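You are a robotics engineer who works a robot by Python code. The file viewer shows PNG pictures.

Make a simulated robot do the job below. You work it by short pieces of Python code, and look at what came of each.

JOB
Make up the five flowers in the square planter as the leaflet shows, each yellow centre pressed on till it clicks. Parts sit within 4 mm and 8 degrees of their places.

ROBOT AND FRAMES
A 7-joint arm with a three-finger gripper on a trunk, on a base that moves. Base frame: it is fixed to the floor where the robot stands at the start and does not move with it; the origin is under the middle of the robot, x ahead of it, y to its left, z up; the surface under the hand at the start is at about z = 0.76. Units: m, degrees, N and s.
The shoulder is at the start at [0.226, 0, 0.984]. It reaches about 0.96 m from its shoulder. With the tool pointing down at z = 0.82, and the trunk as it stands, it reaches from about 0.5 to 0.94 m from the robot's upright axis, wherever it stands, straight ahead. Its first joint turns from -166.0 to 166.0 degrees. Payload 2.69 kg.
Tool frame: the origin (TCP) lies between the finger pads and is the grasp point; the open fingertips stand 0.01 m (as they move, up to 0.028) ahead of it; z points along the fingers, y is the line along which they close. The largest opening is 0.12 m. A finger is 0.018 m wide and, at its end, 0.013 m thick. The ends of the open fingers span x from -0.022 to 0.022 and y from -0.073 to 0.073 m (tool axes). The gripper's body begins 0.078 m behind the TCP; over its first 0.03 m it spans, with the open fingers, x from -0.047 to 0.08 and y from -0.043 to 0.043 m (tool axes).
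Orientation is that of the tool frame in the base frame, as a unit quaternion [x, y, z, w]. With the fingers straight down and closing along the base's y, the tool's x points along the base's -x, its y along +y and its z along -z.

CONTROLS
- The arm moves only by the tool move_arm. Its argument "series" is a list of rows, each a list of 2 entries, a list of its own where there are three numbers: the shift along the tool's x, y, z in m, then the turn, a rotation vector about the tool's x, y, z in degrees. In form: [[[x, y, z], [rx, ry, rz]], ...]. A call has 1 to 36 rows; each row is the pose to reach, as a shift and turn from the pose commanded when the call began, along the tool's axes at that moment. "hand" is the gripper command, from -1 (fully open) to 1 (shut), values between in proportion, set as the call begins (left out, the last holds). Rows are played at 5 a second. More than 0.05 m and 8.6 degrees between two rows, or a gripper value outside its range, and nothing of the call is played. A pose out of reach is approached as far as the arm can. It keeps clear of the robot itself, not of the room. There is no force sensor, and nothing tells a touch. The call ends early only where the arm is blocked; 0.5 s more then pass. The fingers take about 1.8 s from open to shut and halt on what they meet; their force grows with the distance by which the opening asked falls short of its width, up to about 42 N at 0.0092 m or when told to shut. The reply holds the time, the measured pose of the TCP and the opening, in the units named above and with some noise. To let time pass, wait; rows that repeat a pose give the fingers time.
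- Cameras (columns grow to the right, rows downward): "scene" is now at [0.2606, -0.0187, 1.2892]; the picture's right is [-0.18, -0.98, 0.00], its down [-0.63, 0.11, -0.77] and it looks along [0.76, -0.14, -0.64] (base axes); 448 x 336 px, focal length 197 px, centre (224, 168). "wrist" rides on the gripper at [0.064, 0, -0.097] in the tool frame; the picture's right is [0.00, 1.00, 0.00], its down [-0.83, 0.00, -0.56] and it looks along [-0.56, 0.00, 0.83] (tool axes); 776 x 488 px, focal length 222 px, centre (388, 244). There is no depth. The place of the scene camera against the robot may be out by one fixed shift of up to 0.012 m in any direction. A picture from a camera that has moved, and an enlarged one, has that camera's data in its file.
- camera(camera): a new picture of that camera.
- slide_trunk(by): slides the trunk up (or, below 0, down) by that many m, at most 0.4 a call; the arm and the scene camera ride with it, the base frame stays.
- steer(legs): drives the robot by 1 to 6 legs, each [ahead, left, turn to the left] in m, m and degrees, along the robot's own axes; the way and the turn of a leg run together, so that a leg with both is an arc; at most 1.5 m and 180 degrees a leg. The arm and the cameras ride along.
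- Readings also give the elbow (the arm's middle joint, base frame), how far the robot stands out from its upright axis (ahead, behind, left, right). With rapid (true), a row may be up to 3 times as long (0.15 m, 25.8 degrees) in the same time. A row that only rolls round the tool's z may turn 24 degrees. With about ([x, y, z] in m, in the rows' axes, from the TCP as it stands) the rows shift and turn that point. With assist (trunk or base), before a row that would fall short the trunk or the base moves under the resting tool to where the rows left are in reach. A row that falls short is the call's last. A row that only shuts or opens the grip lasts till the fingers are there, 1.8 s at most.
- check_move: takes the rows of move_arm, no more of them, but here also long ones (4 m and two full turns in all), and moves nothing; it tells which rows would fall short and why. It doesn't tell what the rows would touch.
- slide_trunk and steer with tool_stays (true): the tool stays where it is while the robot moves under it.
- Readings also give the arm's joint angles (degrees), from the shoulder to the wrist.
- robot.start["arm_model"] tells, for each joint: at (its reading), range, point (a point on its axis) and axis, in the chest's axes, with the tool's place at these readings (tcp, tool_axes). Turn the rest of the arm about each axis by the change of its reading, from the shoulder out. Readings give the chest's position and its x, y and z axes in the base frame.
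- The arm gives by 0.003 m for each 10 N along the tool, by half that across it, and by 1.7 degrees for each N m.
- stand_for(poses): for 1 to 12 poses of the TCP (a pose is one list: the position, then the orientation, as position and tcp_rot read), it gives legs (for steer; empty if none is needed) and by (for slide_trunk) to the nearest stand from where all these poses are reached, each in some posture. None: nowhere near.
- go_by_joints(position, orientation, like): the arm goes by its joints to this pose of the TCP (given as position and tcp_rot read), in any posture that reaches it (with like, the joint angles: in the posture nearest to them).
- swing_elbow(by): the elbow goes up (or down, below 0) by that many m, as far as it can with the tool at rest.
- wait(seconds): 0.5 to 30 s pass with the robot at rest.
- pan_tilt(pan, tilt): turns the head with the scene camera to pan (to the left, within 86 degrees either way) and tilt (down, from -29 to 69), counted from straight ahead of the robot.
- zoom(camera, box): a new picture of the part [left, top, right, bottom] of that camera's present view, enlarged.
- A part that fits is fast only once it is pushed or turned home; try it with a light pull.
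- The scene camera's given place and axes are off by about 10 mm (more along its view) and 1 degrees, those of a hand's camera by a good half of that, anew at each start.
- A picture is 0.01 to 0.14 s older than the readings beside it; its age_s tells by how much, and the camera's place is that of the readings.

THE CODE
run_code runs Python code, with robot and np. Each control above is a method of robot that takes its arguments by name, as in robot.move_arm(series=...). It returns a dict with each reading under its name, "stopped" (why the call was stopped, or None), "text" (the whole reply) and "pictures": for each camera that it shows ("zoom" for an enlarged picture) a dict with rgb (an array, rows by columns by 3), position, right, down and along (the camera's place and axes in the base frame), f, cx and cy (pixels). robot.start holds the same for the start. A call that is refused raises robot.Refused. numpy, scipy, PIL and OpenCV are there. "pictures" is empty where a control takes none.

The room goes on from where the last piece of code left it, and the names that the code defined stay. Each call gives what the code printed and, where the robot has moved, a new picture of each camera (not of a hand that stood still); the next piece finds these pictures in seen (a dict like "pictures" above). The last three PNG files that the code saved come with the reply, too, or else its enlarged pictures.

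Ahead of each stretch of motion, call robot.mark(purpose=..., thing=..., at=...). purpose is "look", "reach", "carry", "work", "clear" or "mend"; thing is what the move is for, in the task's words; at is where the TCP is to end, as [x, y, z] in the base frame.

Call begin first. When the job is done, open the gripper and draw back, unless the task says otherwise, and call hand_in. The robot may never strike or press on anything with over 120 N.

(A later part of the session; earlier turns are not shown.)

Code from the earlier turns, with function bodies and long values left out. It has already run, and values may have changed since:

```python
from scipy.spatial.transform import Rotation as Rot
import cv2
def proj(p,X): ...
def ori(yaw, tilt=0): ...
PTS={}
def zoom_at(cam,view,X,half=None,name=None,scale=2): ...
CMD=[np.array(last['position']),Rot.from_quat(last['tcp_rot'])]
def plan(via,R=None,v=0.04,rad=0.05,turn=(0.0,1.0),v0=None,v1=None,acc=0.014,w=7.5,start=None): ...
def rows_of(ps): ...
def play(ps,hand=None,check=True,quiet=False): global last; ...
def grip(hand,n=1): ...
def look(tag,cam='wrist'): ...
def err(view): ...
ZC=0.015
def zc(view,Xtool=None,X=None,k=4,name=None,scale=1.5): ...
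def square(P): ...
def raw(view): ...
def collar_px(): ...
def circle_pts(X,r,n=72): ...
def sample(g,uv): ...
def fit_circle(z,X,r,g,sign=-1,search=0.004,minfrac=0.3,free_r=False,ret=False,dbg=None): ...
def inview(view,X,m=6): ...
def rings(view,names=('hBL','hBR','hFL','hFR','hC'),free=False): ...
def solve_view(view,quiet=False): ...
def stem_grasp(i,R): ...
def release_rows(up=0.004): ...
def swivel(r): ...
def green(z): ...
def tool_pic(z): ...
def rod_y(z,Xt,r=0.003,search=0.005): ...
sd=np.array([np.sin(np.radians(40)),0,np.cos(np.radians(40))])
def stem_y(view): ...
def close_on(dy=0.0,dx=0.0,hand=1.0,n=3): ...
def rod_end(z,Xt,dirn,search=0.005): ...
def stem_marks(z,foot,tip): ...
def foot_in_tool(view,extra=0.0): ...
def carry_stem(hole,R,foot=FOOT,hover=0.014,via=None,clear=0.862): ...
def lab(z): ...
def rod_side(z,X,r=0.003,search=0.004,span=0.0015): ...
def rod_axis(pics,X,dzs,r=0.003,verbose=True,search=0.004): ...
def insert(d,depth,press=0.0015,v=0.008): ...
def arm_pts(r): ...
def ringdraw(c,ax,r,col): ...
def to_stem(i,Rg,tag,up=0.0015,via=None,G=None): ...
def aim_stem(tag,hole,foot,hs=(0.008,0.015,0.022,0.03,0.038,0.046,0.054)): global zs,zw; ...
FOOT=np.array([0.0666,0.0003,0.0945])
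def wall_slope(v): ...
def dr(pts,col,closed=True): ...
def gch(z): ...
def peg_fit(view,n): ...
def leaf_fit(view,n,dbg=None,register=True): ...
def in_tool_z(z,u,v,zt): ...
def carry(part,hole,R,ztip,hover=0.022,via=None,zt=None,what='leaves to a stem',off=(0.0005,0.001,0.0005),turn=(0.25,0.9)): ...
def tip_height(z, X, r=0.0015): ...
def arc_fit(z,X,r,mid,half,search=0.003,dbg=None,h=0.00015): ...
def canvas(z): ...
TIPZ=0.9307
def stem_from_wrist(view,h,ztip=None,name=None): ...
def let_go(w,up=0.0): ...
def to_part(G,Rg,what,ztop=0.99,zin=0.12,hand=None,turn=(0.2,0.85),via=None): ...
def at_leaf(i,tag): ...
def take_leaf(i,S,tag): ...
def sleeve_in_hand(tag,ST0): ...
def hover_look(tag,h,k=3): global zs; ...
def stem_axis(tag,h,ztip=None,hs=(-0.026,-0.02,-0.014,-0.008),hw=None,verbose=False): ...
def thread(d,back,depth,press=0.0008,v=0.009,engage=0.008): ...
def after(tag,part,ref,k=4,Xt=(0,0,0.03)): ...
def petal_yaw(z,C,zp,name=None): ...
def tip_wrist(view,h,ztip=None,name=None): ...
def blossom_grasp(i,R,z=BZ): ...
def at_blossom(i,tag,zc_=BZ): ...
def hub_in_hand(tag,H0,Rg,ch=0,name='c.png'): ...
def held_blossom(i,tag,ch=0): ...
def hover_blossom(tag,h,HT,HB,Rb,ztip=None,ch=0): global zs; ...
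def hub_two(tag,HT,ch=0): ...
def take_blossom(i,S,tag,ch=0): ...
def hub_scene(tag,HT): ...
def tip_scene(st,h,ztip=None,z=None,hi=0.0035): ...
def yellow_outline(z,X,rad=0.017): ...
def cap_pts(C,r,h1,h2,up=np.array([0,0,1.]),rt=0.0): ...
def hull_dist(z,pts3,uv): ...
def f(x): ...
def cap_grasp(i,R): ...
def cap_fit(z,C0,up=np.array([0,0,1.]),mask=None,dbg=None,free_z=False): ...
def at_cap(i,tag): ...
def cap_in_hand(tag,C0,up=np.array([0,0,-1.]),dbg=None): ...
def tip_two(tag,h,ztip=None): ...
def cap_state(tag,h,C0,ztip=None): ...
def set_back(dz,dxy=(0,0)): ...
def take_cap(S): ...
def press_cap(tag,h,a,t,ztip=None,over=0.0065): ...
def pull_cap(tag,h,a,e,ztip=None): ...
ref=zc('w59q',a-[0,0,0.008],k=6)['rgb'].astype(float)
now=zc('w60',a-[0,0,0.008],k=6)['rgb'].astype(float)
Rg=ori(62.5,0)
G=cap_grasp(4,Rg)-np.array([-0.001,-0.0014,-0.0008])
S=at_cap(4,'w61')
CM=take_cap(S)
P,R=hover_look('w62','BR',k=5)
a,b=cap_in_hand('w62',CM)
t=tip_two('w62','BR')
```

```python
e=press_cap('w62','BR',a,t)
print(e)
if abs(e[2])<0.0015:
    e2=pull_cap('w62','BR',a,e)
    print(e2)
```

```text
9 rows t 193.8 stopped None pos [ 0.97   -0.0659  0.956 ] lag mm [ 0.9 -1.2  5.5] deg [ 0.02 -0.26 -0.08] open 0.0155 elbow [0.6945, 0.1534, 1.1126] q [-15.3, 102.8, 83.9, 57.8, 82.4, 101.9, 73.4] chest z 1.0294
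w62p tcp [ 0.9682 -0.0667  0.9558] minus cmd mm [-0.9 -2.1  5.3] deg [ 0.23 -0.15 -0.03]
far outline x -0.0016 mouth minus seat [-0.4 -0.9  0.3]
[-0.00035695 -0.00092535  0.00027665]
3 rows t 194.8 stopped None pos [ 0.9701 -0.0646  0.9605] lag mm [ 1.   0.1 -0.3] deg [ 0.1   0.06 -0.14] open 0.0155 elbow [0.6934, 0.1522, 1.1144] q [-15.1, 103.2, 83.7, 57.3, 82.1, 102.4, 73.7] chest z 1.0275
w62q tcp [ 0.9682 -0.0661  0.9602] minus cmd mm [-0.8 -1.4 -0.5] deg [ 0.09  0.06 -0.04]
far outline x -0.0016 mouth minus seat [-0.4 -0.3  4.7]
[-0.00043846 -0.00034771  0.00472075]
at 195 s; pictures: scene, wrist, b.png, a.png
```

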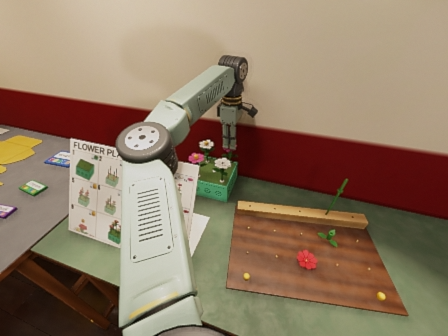

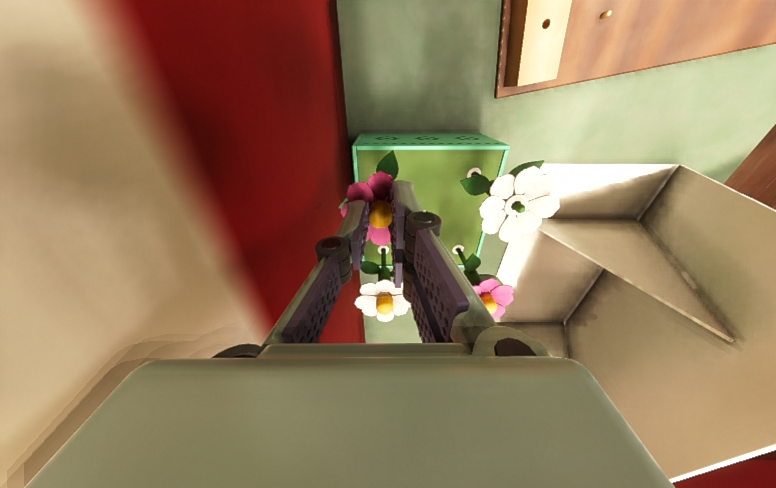

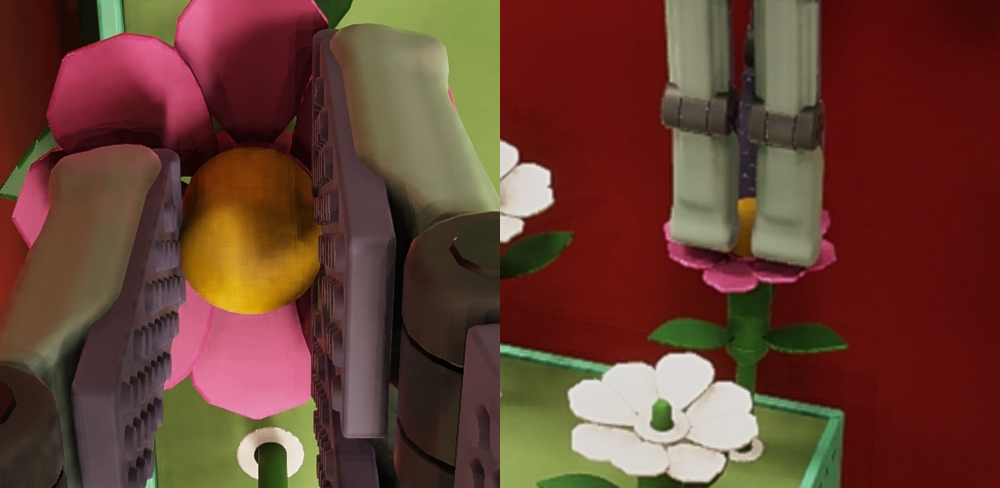

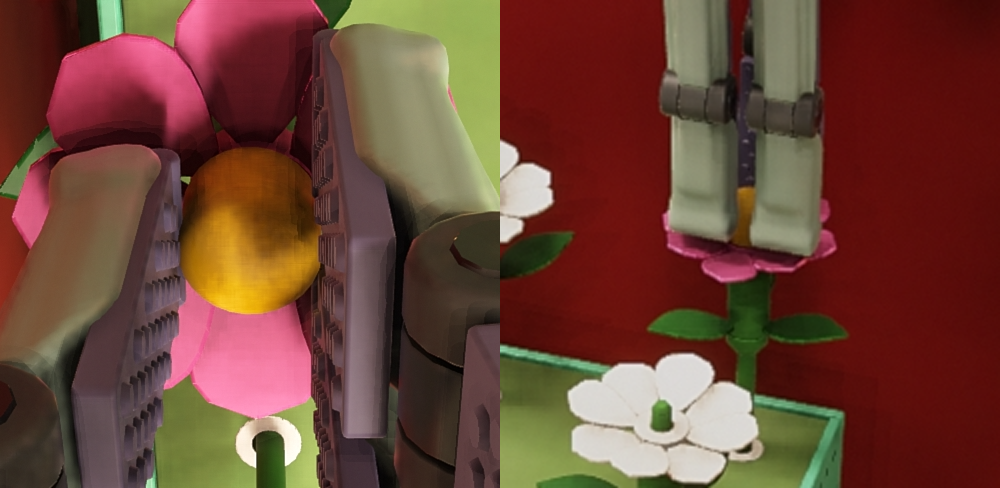

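```python
set_back(0.005,(0.0006,0.0006));let_go(0.032)
Rg=ori(62.5,0);G=cap_grasp(5,Rg)-np.array([-0.001,-0.0014,-0.0008])
r=to_part(G,Rg,'yellow centre',ztop=0.995,via=[[0.84,-0.125,0.995]],zin=0.16)
S=at_cap(5,'w63')
```

```text
2 rows t 195.5 stopped None pos [ 0.9698 -0.065   0.9555] lag mm [ 0.1 -0.9 -0.3] deg [ 0.1   0.06 -0.14] open 0.0155 elbow [0.6933, 0.1486, 1.1133] q [-15.2, 102.9, 83.9, 57.3, 82.2, 102.1, 73.9] chest z 1.0276
22 rows t 201.1 stopped None pos [ 0.472  -0.3575  0.8023] lag mm [ 0.2 -1.9  0.4] deg [ 0.04  0.16 -0.14] open 0.0321 elbow [0.6653, -0.0557, 1.0859] q [19.3, 100.4, 95.6, 110.4, 82.0, 81.1, -11.0] chest z 1.0252
swivel 11.5
peg5 [1.2 0.8 0. ] 1.67 0.9
peg4 [0.8 0.2 0. ] 1.77 0.68
w63 registered on ['peg5', 'peg4'] [-0.9 -0.5 -0. ] [0.   0.01 0.  ] max res 1.2
w63 tcp [ 0.472  -0.3567  0.801 ] minus cmd mm [ 0.2 -1.1 -0.9] deg [ 0.01  0.23 -0.05]
cap off its mapped place [ 0.  -0.5] 0.73 mouth in tool [-0.001   0.0007  0.0324]
at 201 s; pictures: scene, wrist, a.png
```

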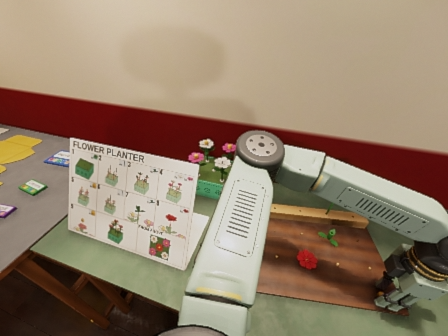

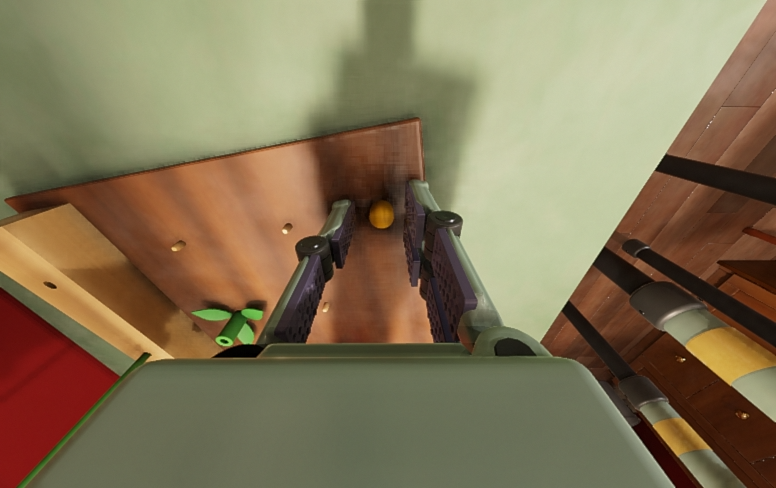

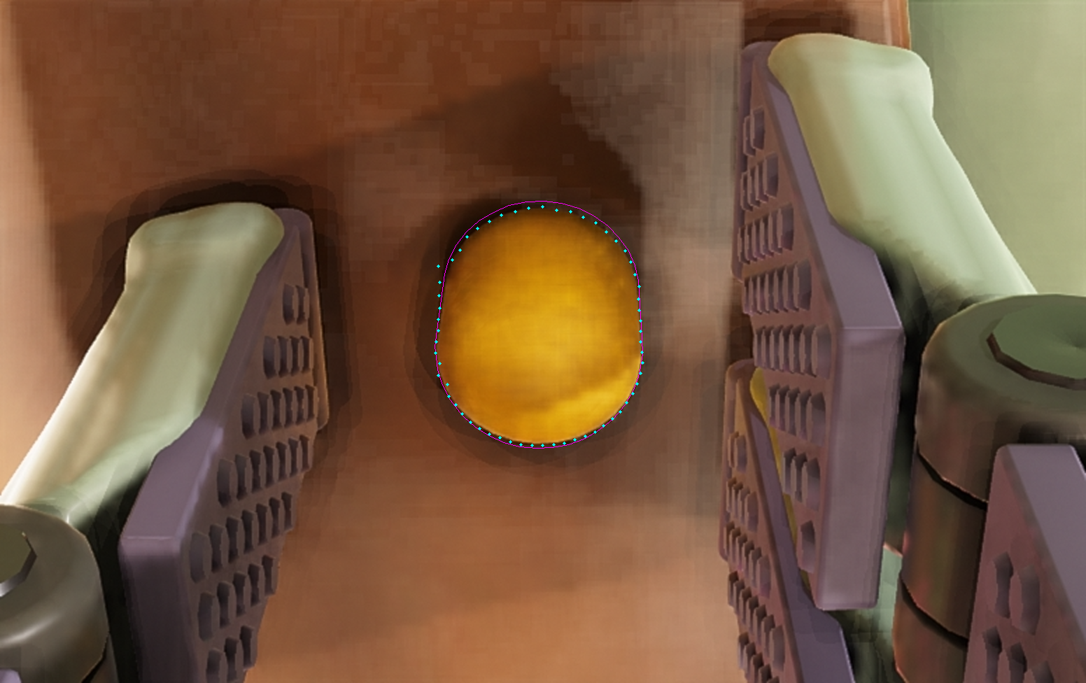

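```python
CM=take_cap(S)
r=carry(CM,'hFR',Rg,TIPZ,hover=0.025,off=(0.0005-0.0037,0.002-0.0011,0.0012),via=[[0.56,-0.285,0.975],[0.80,-0.09,0.991]],zt=0.991,what='yellow centre to the front-right flower')
P,R=hover_look('w64','hFR',k=5);a,b=cap_in_hand('w64',CM);t=tip_two('w64','FR')
print('mouth - tip',((P+R.apply(a)-t)*1e3).round(1))
```

```text
3 rows t 201.8 stopped None pos [ 0.4716 -0.3576  0.8038] lag mm [ 0.6 -1.7  1.4] deg [ 0.04  0.16 -0.14] open 0.0155 elbow [0.6685, -0.0594, 1.0871] q [19.5, 100.5, 95.5, 110.2, 81.9, 81.2, -11.1] chest z 1.0252
22 rows t 206.8 stopped None pos [ 0.8832 -0.0221  0.9883] lag mm [ 1.  -0.7 -1.5] deg [ 0.14  0.22 -0.08] open 0.0155 elbow [0.6577, 0.2436, 1.137] q [-31.5, 106.2, 78.4, 83.2, 74.8, 103.1, 62.3] chest z 1.0258
swivel 3.3
w64 registered on ['hBL', 'hBR', 'hFL', 'hC'] [-0.6 -0.4 -0.3] [-0.01  0.02 -0.01] max res 0.3
w64 tcp [ 0.8828 -0.0229  0.9883] minus cmd mm [ 0.6 -1.5 -1.5] deg [ 0.13  0.24 -0.01]
s64 registered on ['hBL', 'hBR', 'hFL', 'hFR', 'hC'] [ 0.  0. -0.] [ 0.  0. -0.] max res 0.5
Traceback (most recent call last):
  File "code108", line 3, in <module>
    P,R=hover_look('w64','hFR',k=5);a,b=cap_in_hand('w64',CM);t=tip_two('w64','FR')
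        ~~~~~~~~~~^^^^^^^^^^^^^^^^^
  File "code64", line 18, in hover_look
    zs=zoom_at('scene',st,PTS['h'+h]+[0,0,0.10],6,'b.png',2)
                          ~~~^^^^^^^
KeyError: 'hhFR'
at 207 s; pictures: scene, wrist, 820_zoom.png, 821_zoom.png, 823_zoom.png
```

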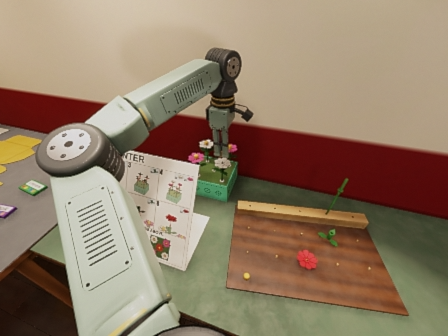

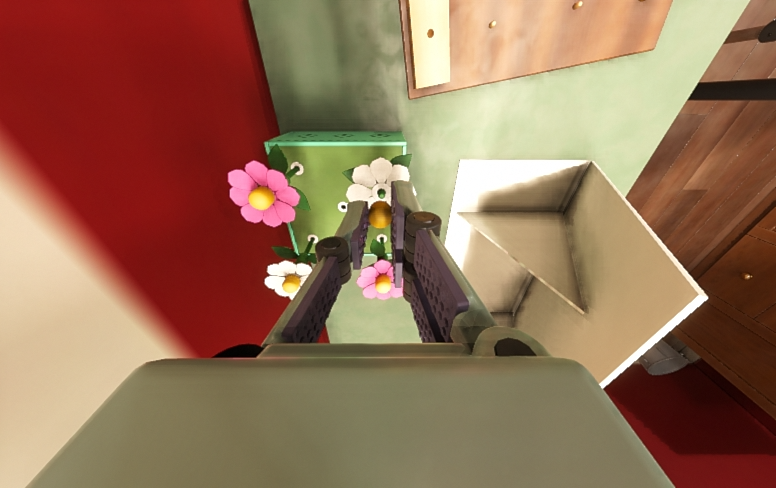

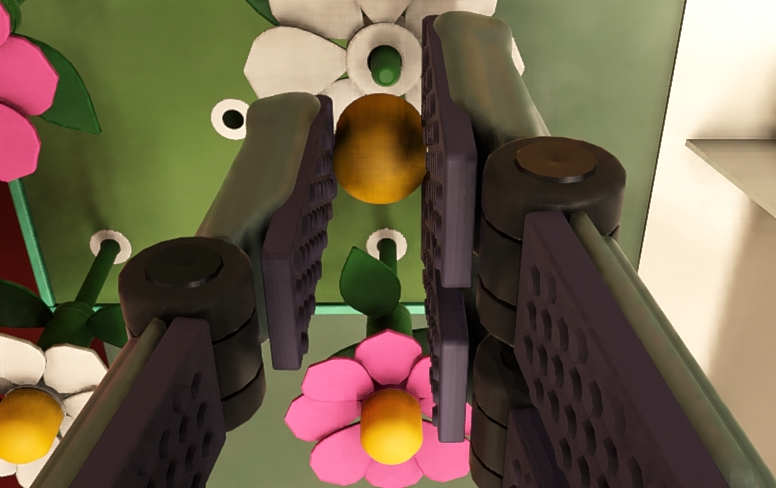

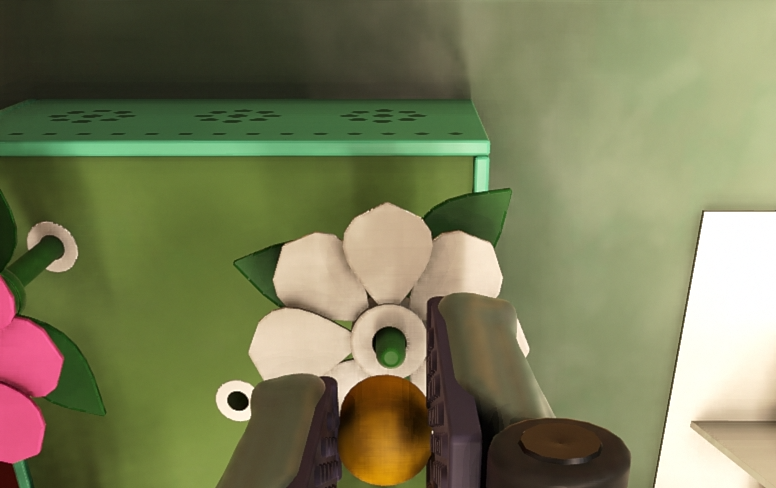

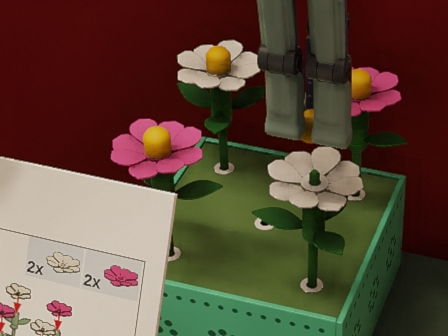

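```python
P,R=hover_look('w64','FR',k=5);a,b=cap_in_hand('w64',CM);t=tip_two('w64','FR')
print('mouth - tip',((P+R.apply(a)-t)*1e3).round(1))
```

```text
w64 registered on ['hBL', 'hBR', 'hFL', 'hC'] [-0.6 -0.4 -0.3] [-0.01  0.02 -0.  ] max res 0.2
w64 tcp [ 0.8828 -0.0229  0.9883] minus cmd mm [ 0.6 -1.5 -1.5] deg [ 0.13  0.24 -0.01]
s64 registered on ['hBL', 'hBR', 'hFL', 'hFR', 'hC'] [ 0.1  0.  -0.1] [0. 0. 0.] max res 0.6
cap in hand: mouth rim [-0.0019 -0.0003  0.0329] 0.86 far outline [-0.0015 -0.0003  0.0226] 0.54
FR tip: wrist [-3.5 -0.9] 0.62 hub [-3.4 -1.5] with scene [-3.6 -1.1] widths [5.4, 5.4, 6.0]
mouth - tip [ 0.7  0.4 24.7]
at 207 s; pictures: b.png, a.png, c.png
```

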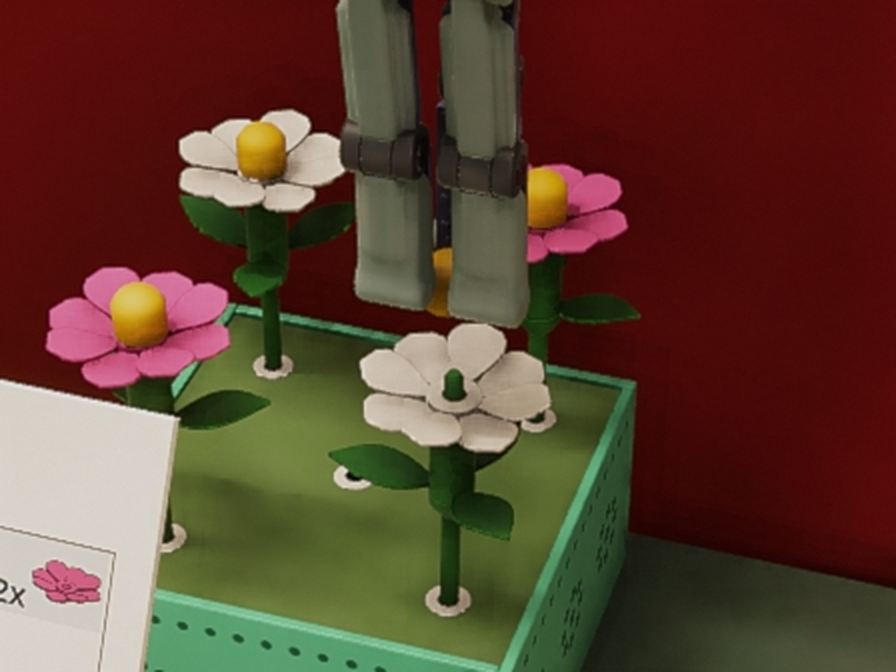

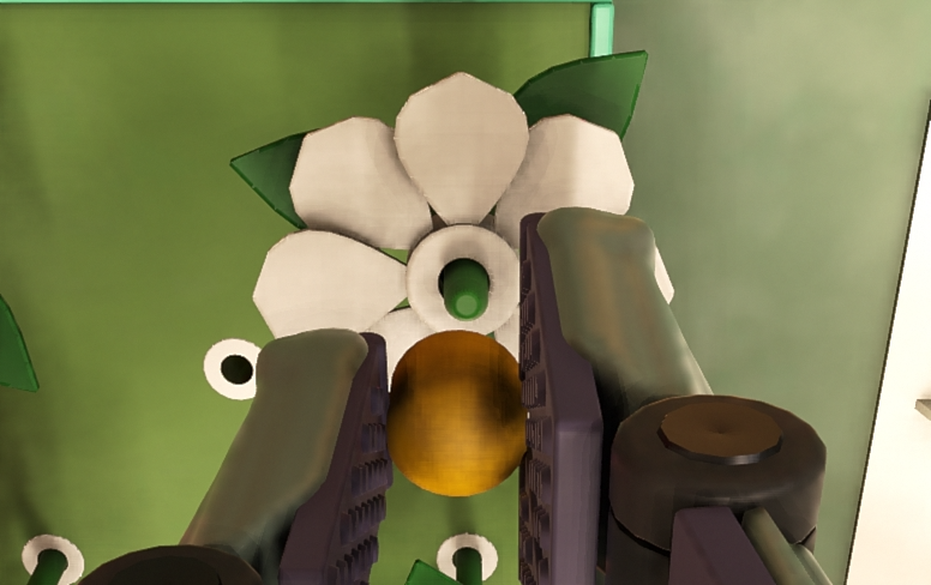

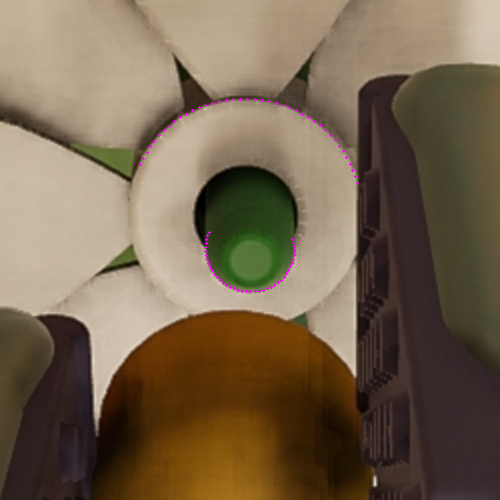

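```python
e=press_cap('w64','FR',a,t)
print(e)
if abs(e[2])<0.0015:
    e2=pull_cap('w64','FR',a,e)
    print(e2)
```

```text
9 rows t 208.6 stopped None pos [ 0.8844 -0.0218  0.9558] lag mm [-0.7 -1.   5.3] deg [-0.04 -0.16 -0.08] open 0.0155 elbow [0.658, 0.2509, 1.1192] q [-32.3, 103.7, 80.3, 85.9, 76.9, 100.3, 61.6] chest z 1.0278
w64p tcp [ 0.8833 -0.0224  0.9564] minus cmd mm [-1.8 -1.6  5.9] deg [-0.04 -0.12 -0.08]
far outline x -0.0014 mouth minus seat [-2.2 -0.2  0.9]
[-0.00217897 -0.00018964  0.00086019]
3 rows t 209.5 stopped None pos [ 0.8864 -0.022   0.9617] lag mm [ 1.3 -1.2  0.3] deg [-0.12  0.2   0.02] open 0.0155 elbow [0.6592, 0.2484, 1.121] q [-32.0, 104.2, 80.0, 85.0, 76.4, 101.0, 61.9] chest z 1.027
w64q tcp [ 0.8847 -0.0224  0.9605] minus cmd mm [-0.4 -1.6 -0.8] deg [ 0.08  0.08 -0.01]
far outline x -0.0014 mouth minus seat [-0.9 -0.2  5. ]
[-0.00085749 -0.00015027  0.00503054]
at 210 s; pictures: scene, wrist, b.png, a.png
```

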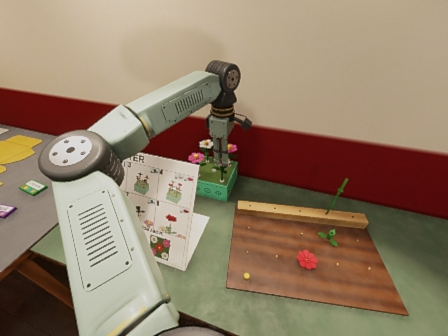

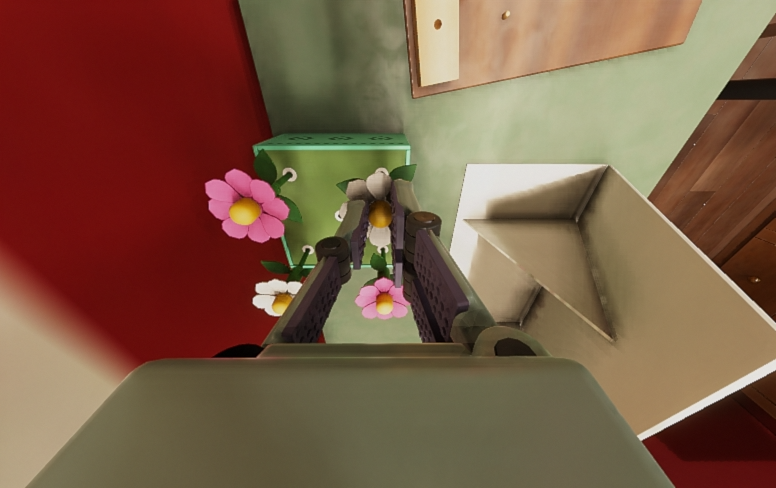

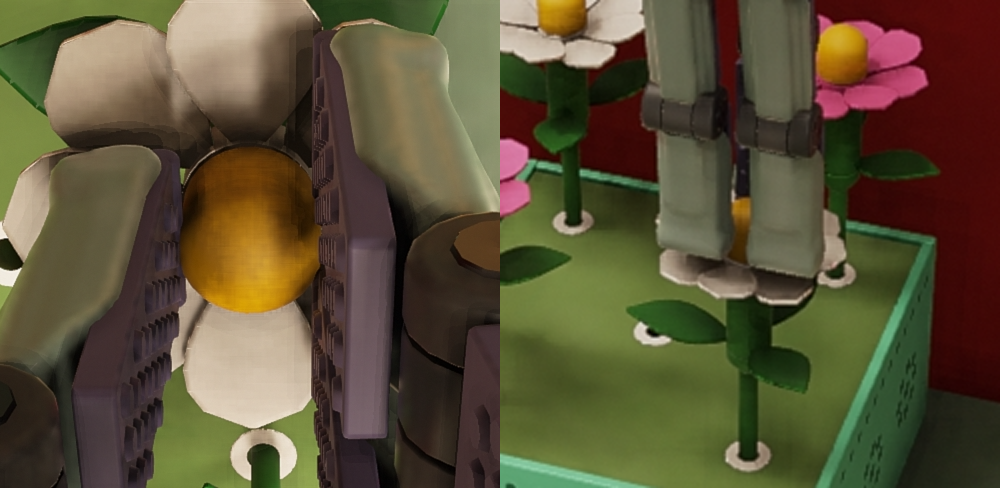

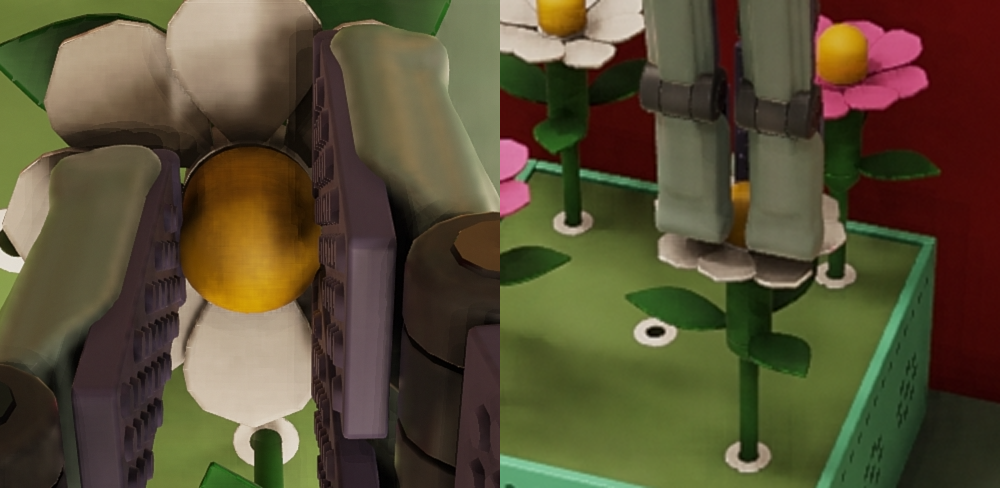

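```python
set_back(0.0047,(0.0009,0.0002));let_go(0.032)
look('w65');rings('w65');solve_view('w65');P,R=err('w65')
look('s65','scene');rings('s65');solve_view('s65')
zs=zoom_at('scene','s65',PTS['hC']+[0,0,0.07],6,'b.png',2)
zc('w65',[0,0,0.03],k=5,name='a.png',scale=1.2)
```

```text
2 rows t 210.2 stopped None pos [ 0.8854 -0.0222  0.9581] lag mm [-0.6 -1.6  1.4] deg [-0.02  0.26  0.02] open 0.0155 elbow [0.6589, 0.2493, 1.118] q [-31.9, 103.8, 80.4, 85.1, 76.7, 100.6, 61.9] chest z 1.0271
w65 registered on ['hBR', 'hFL'] [-1.   0.2  0. ] [ 0.01  0.02 -0.  ] max res 0.5
w65 tcp [ 0.8857 -0.0229  0.9553] minus cmd mm [-0.3 -2.3 -1.3] deg [0.09 0.18 0.04]
s65 registered on ['hBL', 'hBR', 'hFL', 'hFR', 'hC'] [ 0.  0. -0.] [ 0.  0. -0.] max res 0.4
at 211 s; pictures: scene, wrist, b.png, a.png
```

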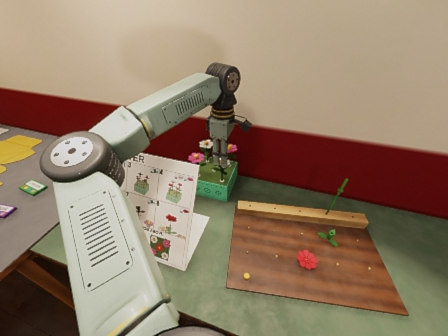

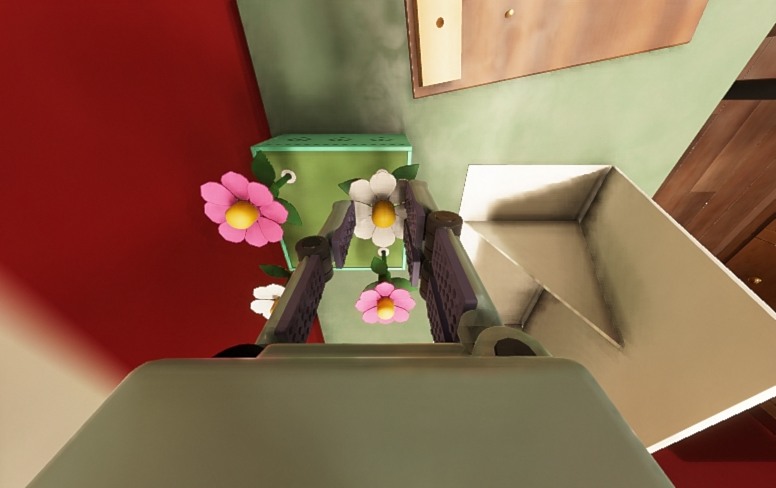

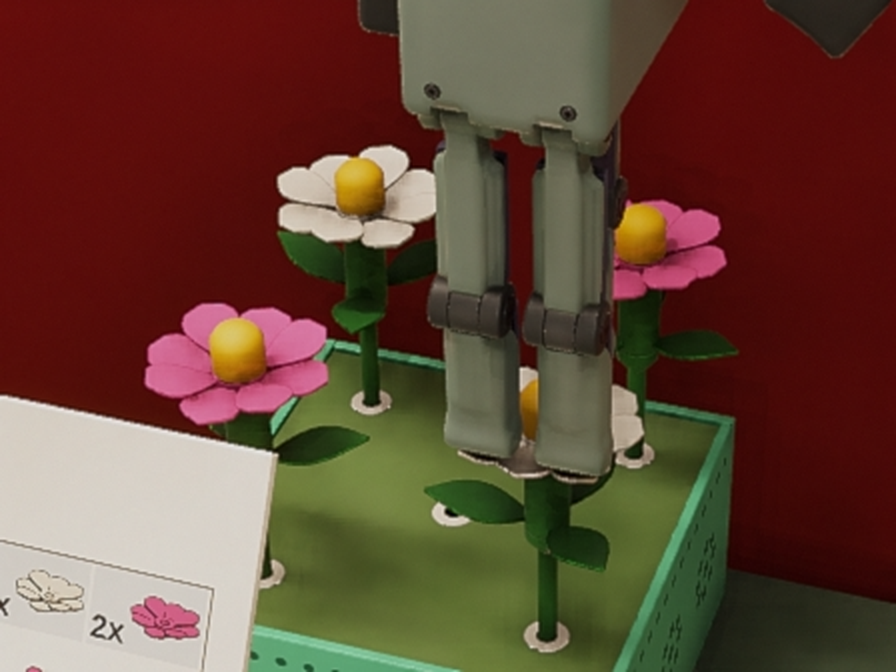

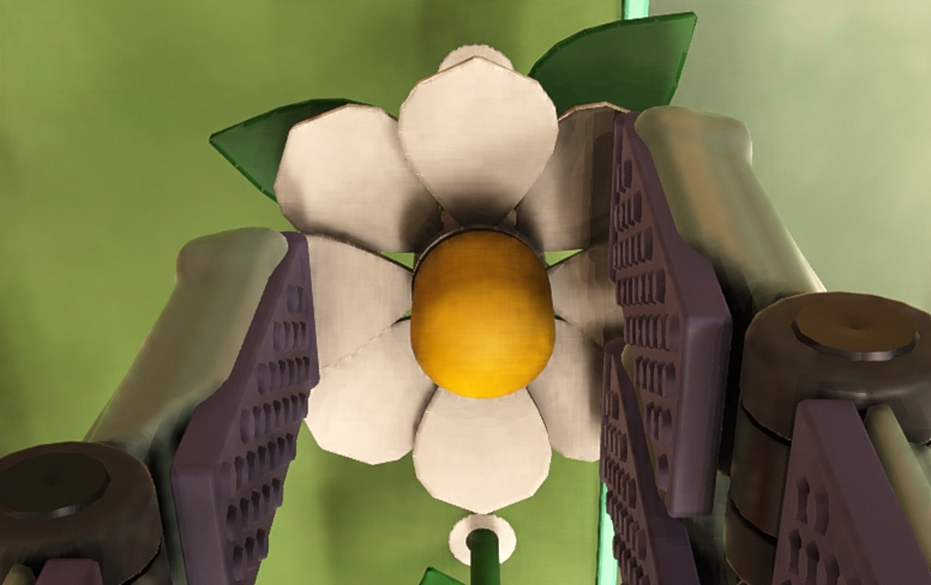

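```python
for h in ('FR','BR','FL'):
    C0=np.r_[PTS['h'+h][:2],0.9226]
    z=zc('w65',X=C0+[0,0,0.008],k=6)
    C,q=cap_fit(z,C0);print(h,'wrist',((C-C0)*1e3).round(1),round(q,2))
for h in ('BL','FL','BR'):
    C0=np.r_[PTS['h'+h][:2],0.9226]
    z=zoom_at('scene','s65',C0,6)
    try:
        C,q=cap_fit(z,C0);print(h,'scene',((C-C0)*1e3).round(1),round(q,2))
    except Exception as ex: print(h,ex)
print({k:v.round(4) for k,v in PTS.items() if k.startswith(('tip','bar','stem','b'))})
zs=zoom_at('scene','s65',np.array([0.709,-0.343,0.88]),3.5,'b.png',2)
print(sd,FOOT,ZC)
```

```text
FR wrist [-2.5 -0.6  0. ] 0.72
BR wrist [-1.1 -0.1  0. ] 0.52
FL wrist [-2.7  0.8  0. ] 0.53
BL scene [-2.5  0.3  0. ] 0.33
FL scene [-1.9  1.1  0. ] 0.35
BR scene [-0.8  0.1  0. ] 0.35
{'barFL': array([ 0.8172, -0.0679,  0.8005]), 'barFR': array([ 0.689 , -0.469 ,  0.8005]), 'barNL': array([ 0.7828, -0.0575,  0.8005]), 'barNR': array([ 0.6546, -0.4577,  0.8005]), 'tip1': array([ 0.7867, -0.1027,  0.8976]), 'tip2': array([ 0.7618, -0.1826,  0.8966]), 'tip3': array([ 0.7359, -0.2627,  0.8972]), 'tip5': array([ 0.6842, -0.4223,  0.8972]), 'bh1': array([ 0.7884, -0.1025,  0.7992]), 'tip4': array([ 0.71  , -0.3417,  0.9609])}
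[0.64278761 0.         0.76604444] [0.0666 0.0003 0.0945] 0.015
at 211 s; pictures: b.png
```

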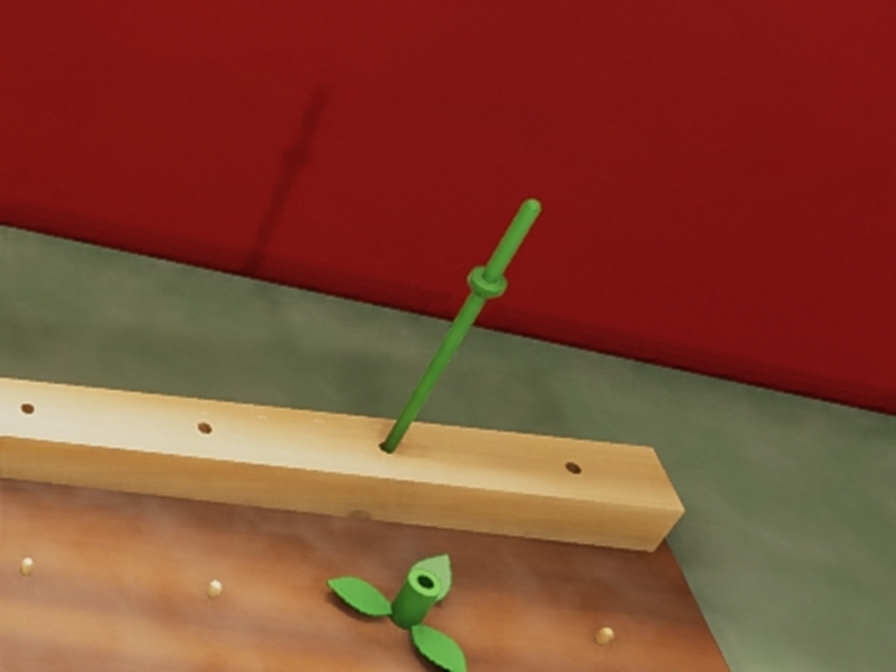

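```python
am=robot.start['arm_model'];print(am if len(str(am))<2500 else str(am)[:2500])
X=np.array([0.707,-0.345,0.941])
z=zoom_at('scene','s65',X,6)
for zz in (0.95,0.94,0.93,0.90,0.88,0.85,0.82):
    Q,n,w,sc=rod_side(z if zz>0.87 else zoom_at('scene','s65',np.r_[X[:2],0.84],6),np.r_[X[:2],zz],0.003,0.006);print(zz,((Q-np.r_[X[:2],zz])*1e3).round(1),round(w*1e3,1))
for yg,yp in ((62.5,62.5),(40,62.5),(25,58),(10,55)):
    Rg=ori(yg,40);Rp=ori(yp,40)
    G=X-Rg.apply([0,0,ZC]);E=np.r_[PTS['hC'][:2],0.9745]-Rp.apply([0,0,ZC])
    ps=[(CMD[0]+[0,0,0.06],CMD[1]),(G+[0,0,0.07],Rg),(G,Rg),(G+[0,0,0.17],Rg),(E+[0,0,0.155],Rp),(E,Rp)]
    print(yg,yp,robot.check_move(series=rows_of(ps))['text'])
```

```text
{'at': [-10.92, 105.79, 67.52, 107.21, 67.47, 105.7, 77.43], 'range': [[-164.0, 164.0], [-66.0, 124.0], [-147.0, 147.0], [2.0, 147.0], [-164.0, 164.0], [-115.0, 115.0], [-172.0, 172.0]], 'point': [[0.1, 0.0, 0.1], [0.1, 0.0, 0.0], [0.202, 0.0197, 0.0294], [0.4427, 0.0329, 0.1109], [0.4511, -0.0788, 0.1552], [0.3997, -0.3088, 0.2215], [0.3997, -0.3088, 0.1515]], 'axis': [[0.0, 0.0, -1.0], [0.1894, -0.9819, 0.0], [0.9448, 0.1823, 0.2721], [0.3193, -0.3279, -0.8891], [-0.21, -0.9394, 0.271], [0.9759, -0.2182, 0.0], [-0.0001, -0.0005, -1.0]], 'slides': [False, False, False, False, False, False, False], 'tcp': [0.3997, -0.3089, -0.0139], 'tool_axes': [[-1.0, 0.0006, 0.0001], [0.0006, 1.0, -0.0005], [-0.0001, -0.0005, -1.0]]}
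0.95 [-1.2 -1.   0. ] 6.3
0.94 [-1.  -0.8  0. ] 6.3
0.93 [-0.8 -0.6  0. ] 6.4
0.9 [-0.1 -0.1  0. ] 6.4
0.88 [0.3 0.2 0. ] 5.7
0.85 [1.  0.9 0. ] 5.7
0.82 [1.7 1.4 0. ] 5.6
62.5 62.5 would fall short: row 2, 4, 5, 6 (row 2: joint 2, 6 at its end (1 is at the shoulder); short by 0.037 m and 4.0 degrees; another posture of the arm reaches the last pose; with assist the robot looks for a place from which the rows are in reach)
40 62.5 would fall short: row 4, 5, 6 (row 4: joint 2, 6 at its end (1 is at the shoulder); short by 0.078 m and 0.0 degrees; another posture of the arm reaches the last pose; with assist the robot looks for a place from which the rows are in reach)
25 58 would fall short: row 4, 5 (row 4: joint 2, 6 at its end (1 is at the shoulder); short by 0.04 m and 0.0 degrees; another posture of the arm reaches the last pose; with assist the robot looks for a place from which the rows are in reach)
10 55 every row is in reach
at 211 s; pictures: scene, wrist, 880_zoom.png, 881_zoom.png, 882_zoom.png
```

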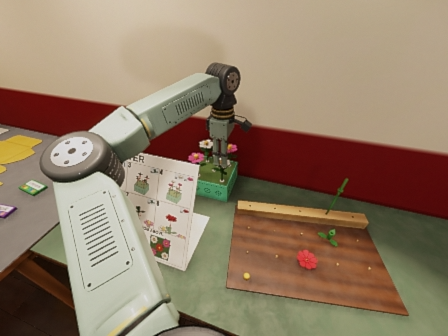

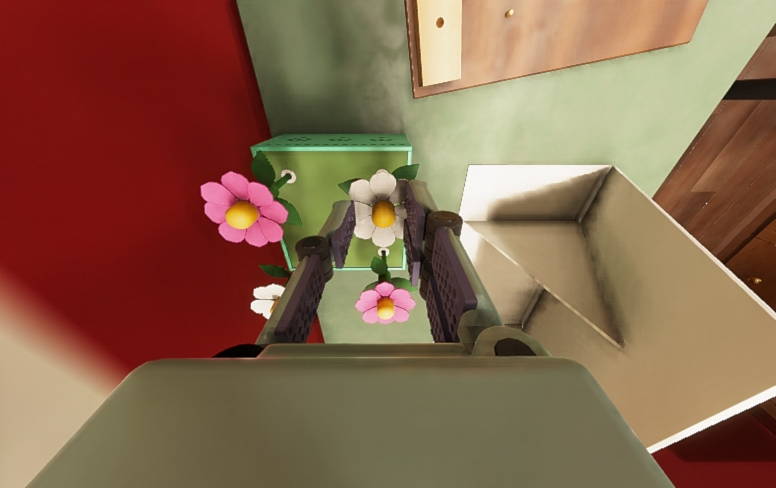

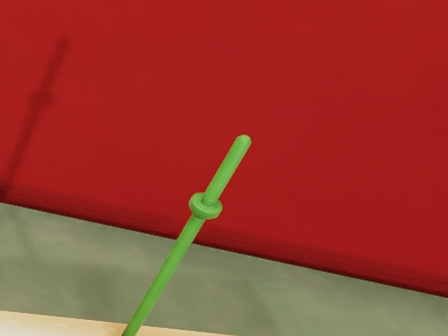

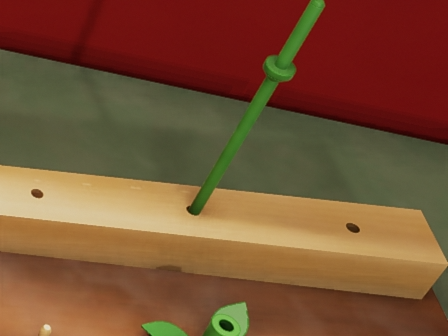

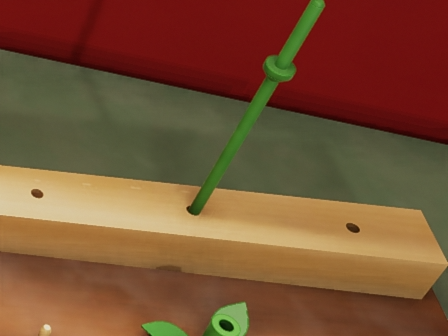

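```python
lean_h=np.radians(221);Rl=Rot.from_rotvec(np.radians(1.65)*np.cross([0,0,1],[np.cos(lean_h),np.sin(lean_h),0]))
print(Rl.apply([0,0,1]))
Rg=Rl*ori(10,40)
X=np.array([0.7061,-0.3458,0.941])
G=X-Rg.apply([0,0,ZC])-np.array([-0.0003,-0.0014,-0.0005])
P=CMD[0]
pts=[P+[0,0,0.06],[0.82,-0.13,1.025],G+Rg.apply([0,0,-0.035])+[0,0,0.04],G]
robot.mark(purpose='reach',thing='long stem',at=list(map(float,G)))
ps=plan(pts,Rg,rad=0.04,turn=(0.12,0.8),v0=0.008)
print(len(ps),robot.check_move(series=rows_of(ps))['text'])
for p,R_ in ps: print(p.round(3), (p+R_.apply([0.022,0,0.028])).round(3))
```

```text
[-0.02173107 -0.01889053  0.99958537]
17 every row is in reach
[ 0.886 -0.021  0.971] [ 0.876 -0.04   0.943]
[ 0.885 -0.022  0.997] [ 0.875 -0.041  0.969]
[ 0.871 -0.046  1.018] [ 0.86  -0.065  0.99 ]
[ 0.851 -0.078  1.021] [ 0.841 -0.095  0.991]
[ 0.833 -0.109  1.023] [ 0.823 -0.123  0.992]
[ 0.816 -0.135  1.024] [ 0.807 -0.147  0.992]
[ 0.8   -0.16   1.024] [ 0.792 -0.17   0.991]
[ 0.784 -0.184  1.024] [ 0.778 -0.192  0.989]
[ 0.768 -0.209  1.023] [ 0.763 -0.214  0.988]
[ 0.75  -0.235  1.022] [ 0.748 -0.238  0.987]
[ 0.731 -0.265  1.021] [ 0.73  -0.266  0.986]
[ 0.71  -0.297  1.02 ] [ 0.711 -0.296  0.985]
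[ 0.689 -0.328  1.019] [ 0.691 -0.327  0.983]
[ 0.682 -0.348  0.999] [ 0.684 -0.347  0.963]
[ 0.689 -0.348  0.976] [ 0.691 -0.347  0.941]
[ 0.694 -0.347  0.961] [ 0.696 -0.346  0.925]
[ 0.697 -0.346  0.953] [ 0.699 -0.345  0.917]
at 211 s; pictures: scene, wrist
```

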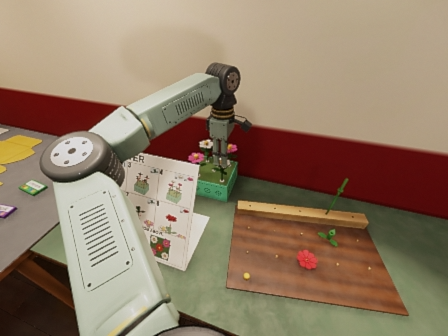

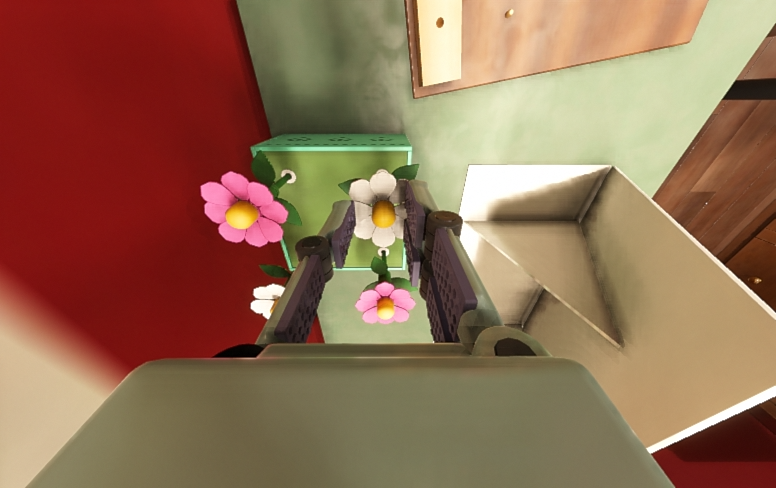

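```python
pts=[P+[0,0,0.06],[0.82,-0.13,1.03],G+Rg.apply([0,0,-0.03])+[0,0,0.055],G]
ps=plan(pts,Rg,rad=0.035,turn=(0.12,0.78),v0=0.008)
r=play(ps);print(swivel(r))
print(stem_y_ if 0 else '')
look('w66');look('s66','scene')
print(stem_y('w66'))
z=zc('w66',[0.02,0,0.04],k=3,name='a.png',scale=1.2)
zs=zoom_at('scene','s66',np.array([0.707,-0.345,0.90]),4,'b.png',2)
```

```text
17 rows t 214.9 stopped None pos [ 0.6955 -0.3452  0.9512] lag mm [-1.2  1.1 -1.5] deg [-0.03 -0.15 -0.14] open 0.0326 elbow [0.6487, -0.035, 1.1724] q [16.7, 114.6, 96.2, 99.3, 101.1, 103.8, 59.1] chest z 1.0273
22.85984110326031

[array([-2.0000e-04,  2.2602e+00]), array([-3.000e-04,  2.144e+00]), array([-5.000e-04,  1.946e+00]), array([-0.0007,  0.6705])]
at 215 s; pictures: scene, wrist, a.png, b.png
```

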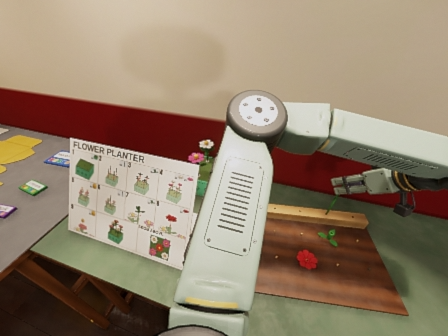

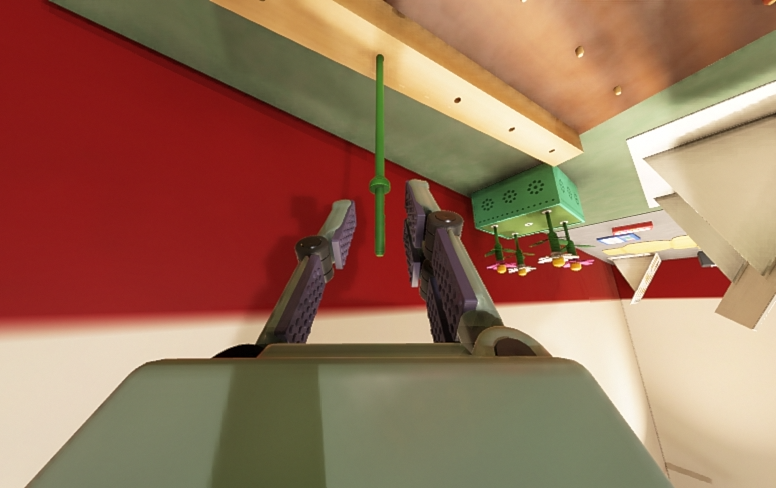

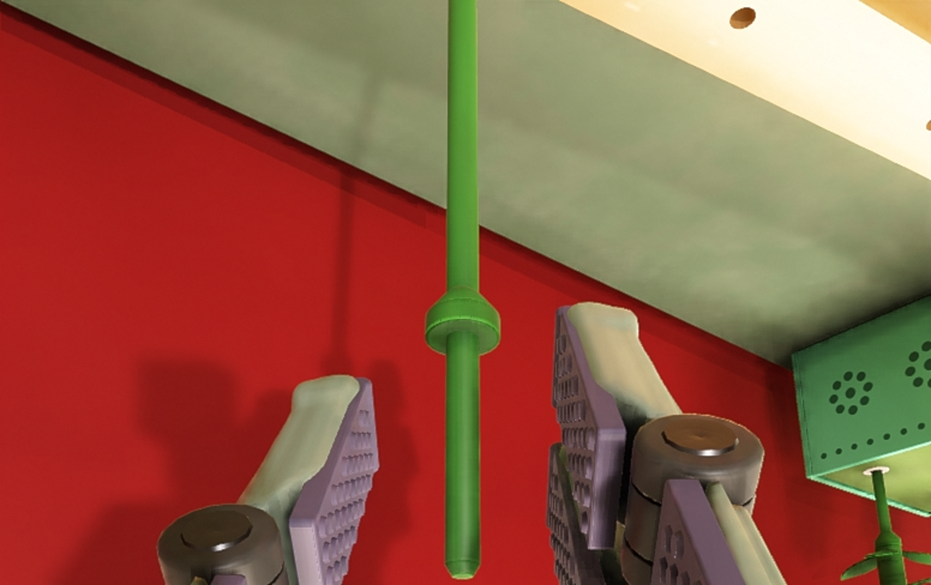

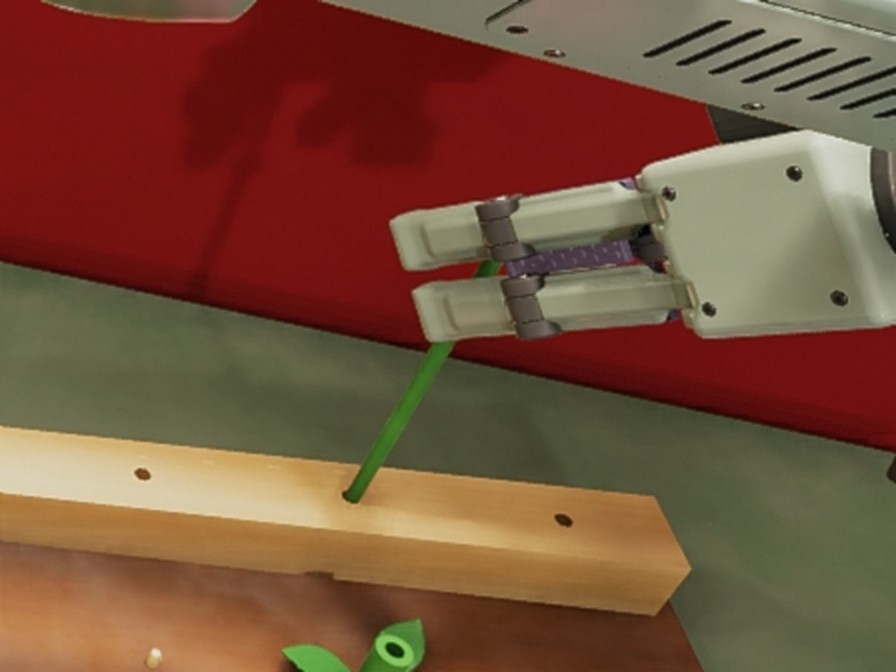

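```python
q=tool_pic(z)
for s_ in (-0.020,0.0,0.0255,0.06):
    print(s_,(proj(q,np.array([0,0,ZC])+sd*s_)*1.2).round(1))
ps_=[(0.0255,0.0065)]
print('px per mm at collar',1.2*z['f']/((np.array([0,0,ZC])+sd*0.0255-q['position'])@q['along'])/1e3)
r=grip(1.0);print(r['opening'])
look('w67');print(stem_y('w67'))
z=zc('w67',[0.02,0,0.04],k=3,name='a.png',scale=1.2)
```

```text
-0.02 [463.1 565. ]
0.0 [464.  452.7]
0.0255 [465.1 321.9]
0.06 [466.3 163.9]
px per mm at collar 5.501515279790432
1 rows t 216.0 stopped None pos [ 0.6956 -0.3452  0.9512] lag mm [-1.1  1.1 -1.5] deg [-0.03 -0.15 -0.14] open 0.006 elbow [0.6515, -0.0324, 1.1719] q [16.7, 114.6, 96.2, 99.3, 101.2, 103.8, 59.0] chest z 1.0273
0.006
[array([-6.000e-04,  7.534e-01]), array([-0.0012,  0.9821]), array([-5.0000e-04,  1.9509e+00]), array([-6.000e-04,  7.154e-01])]
at 216 s; pictures: scene, wrist, a.png
```

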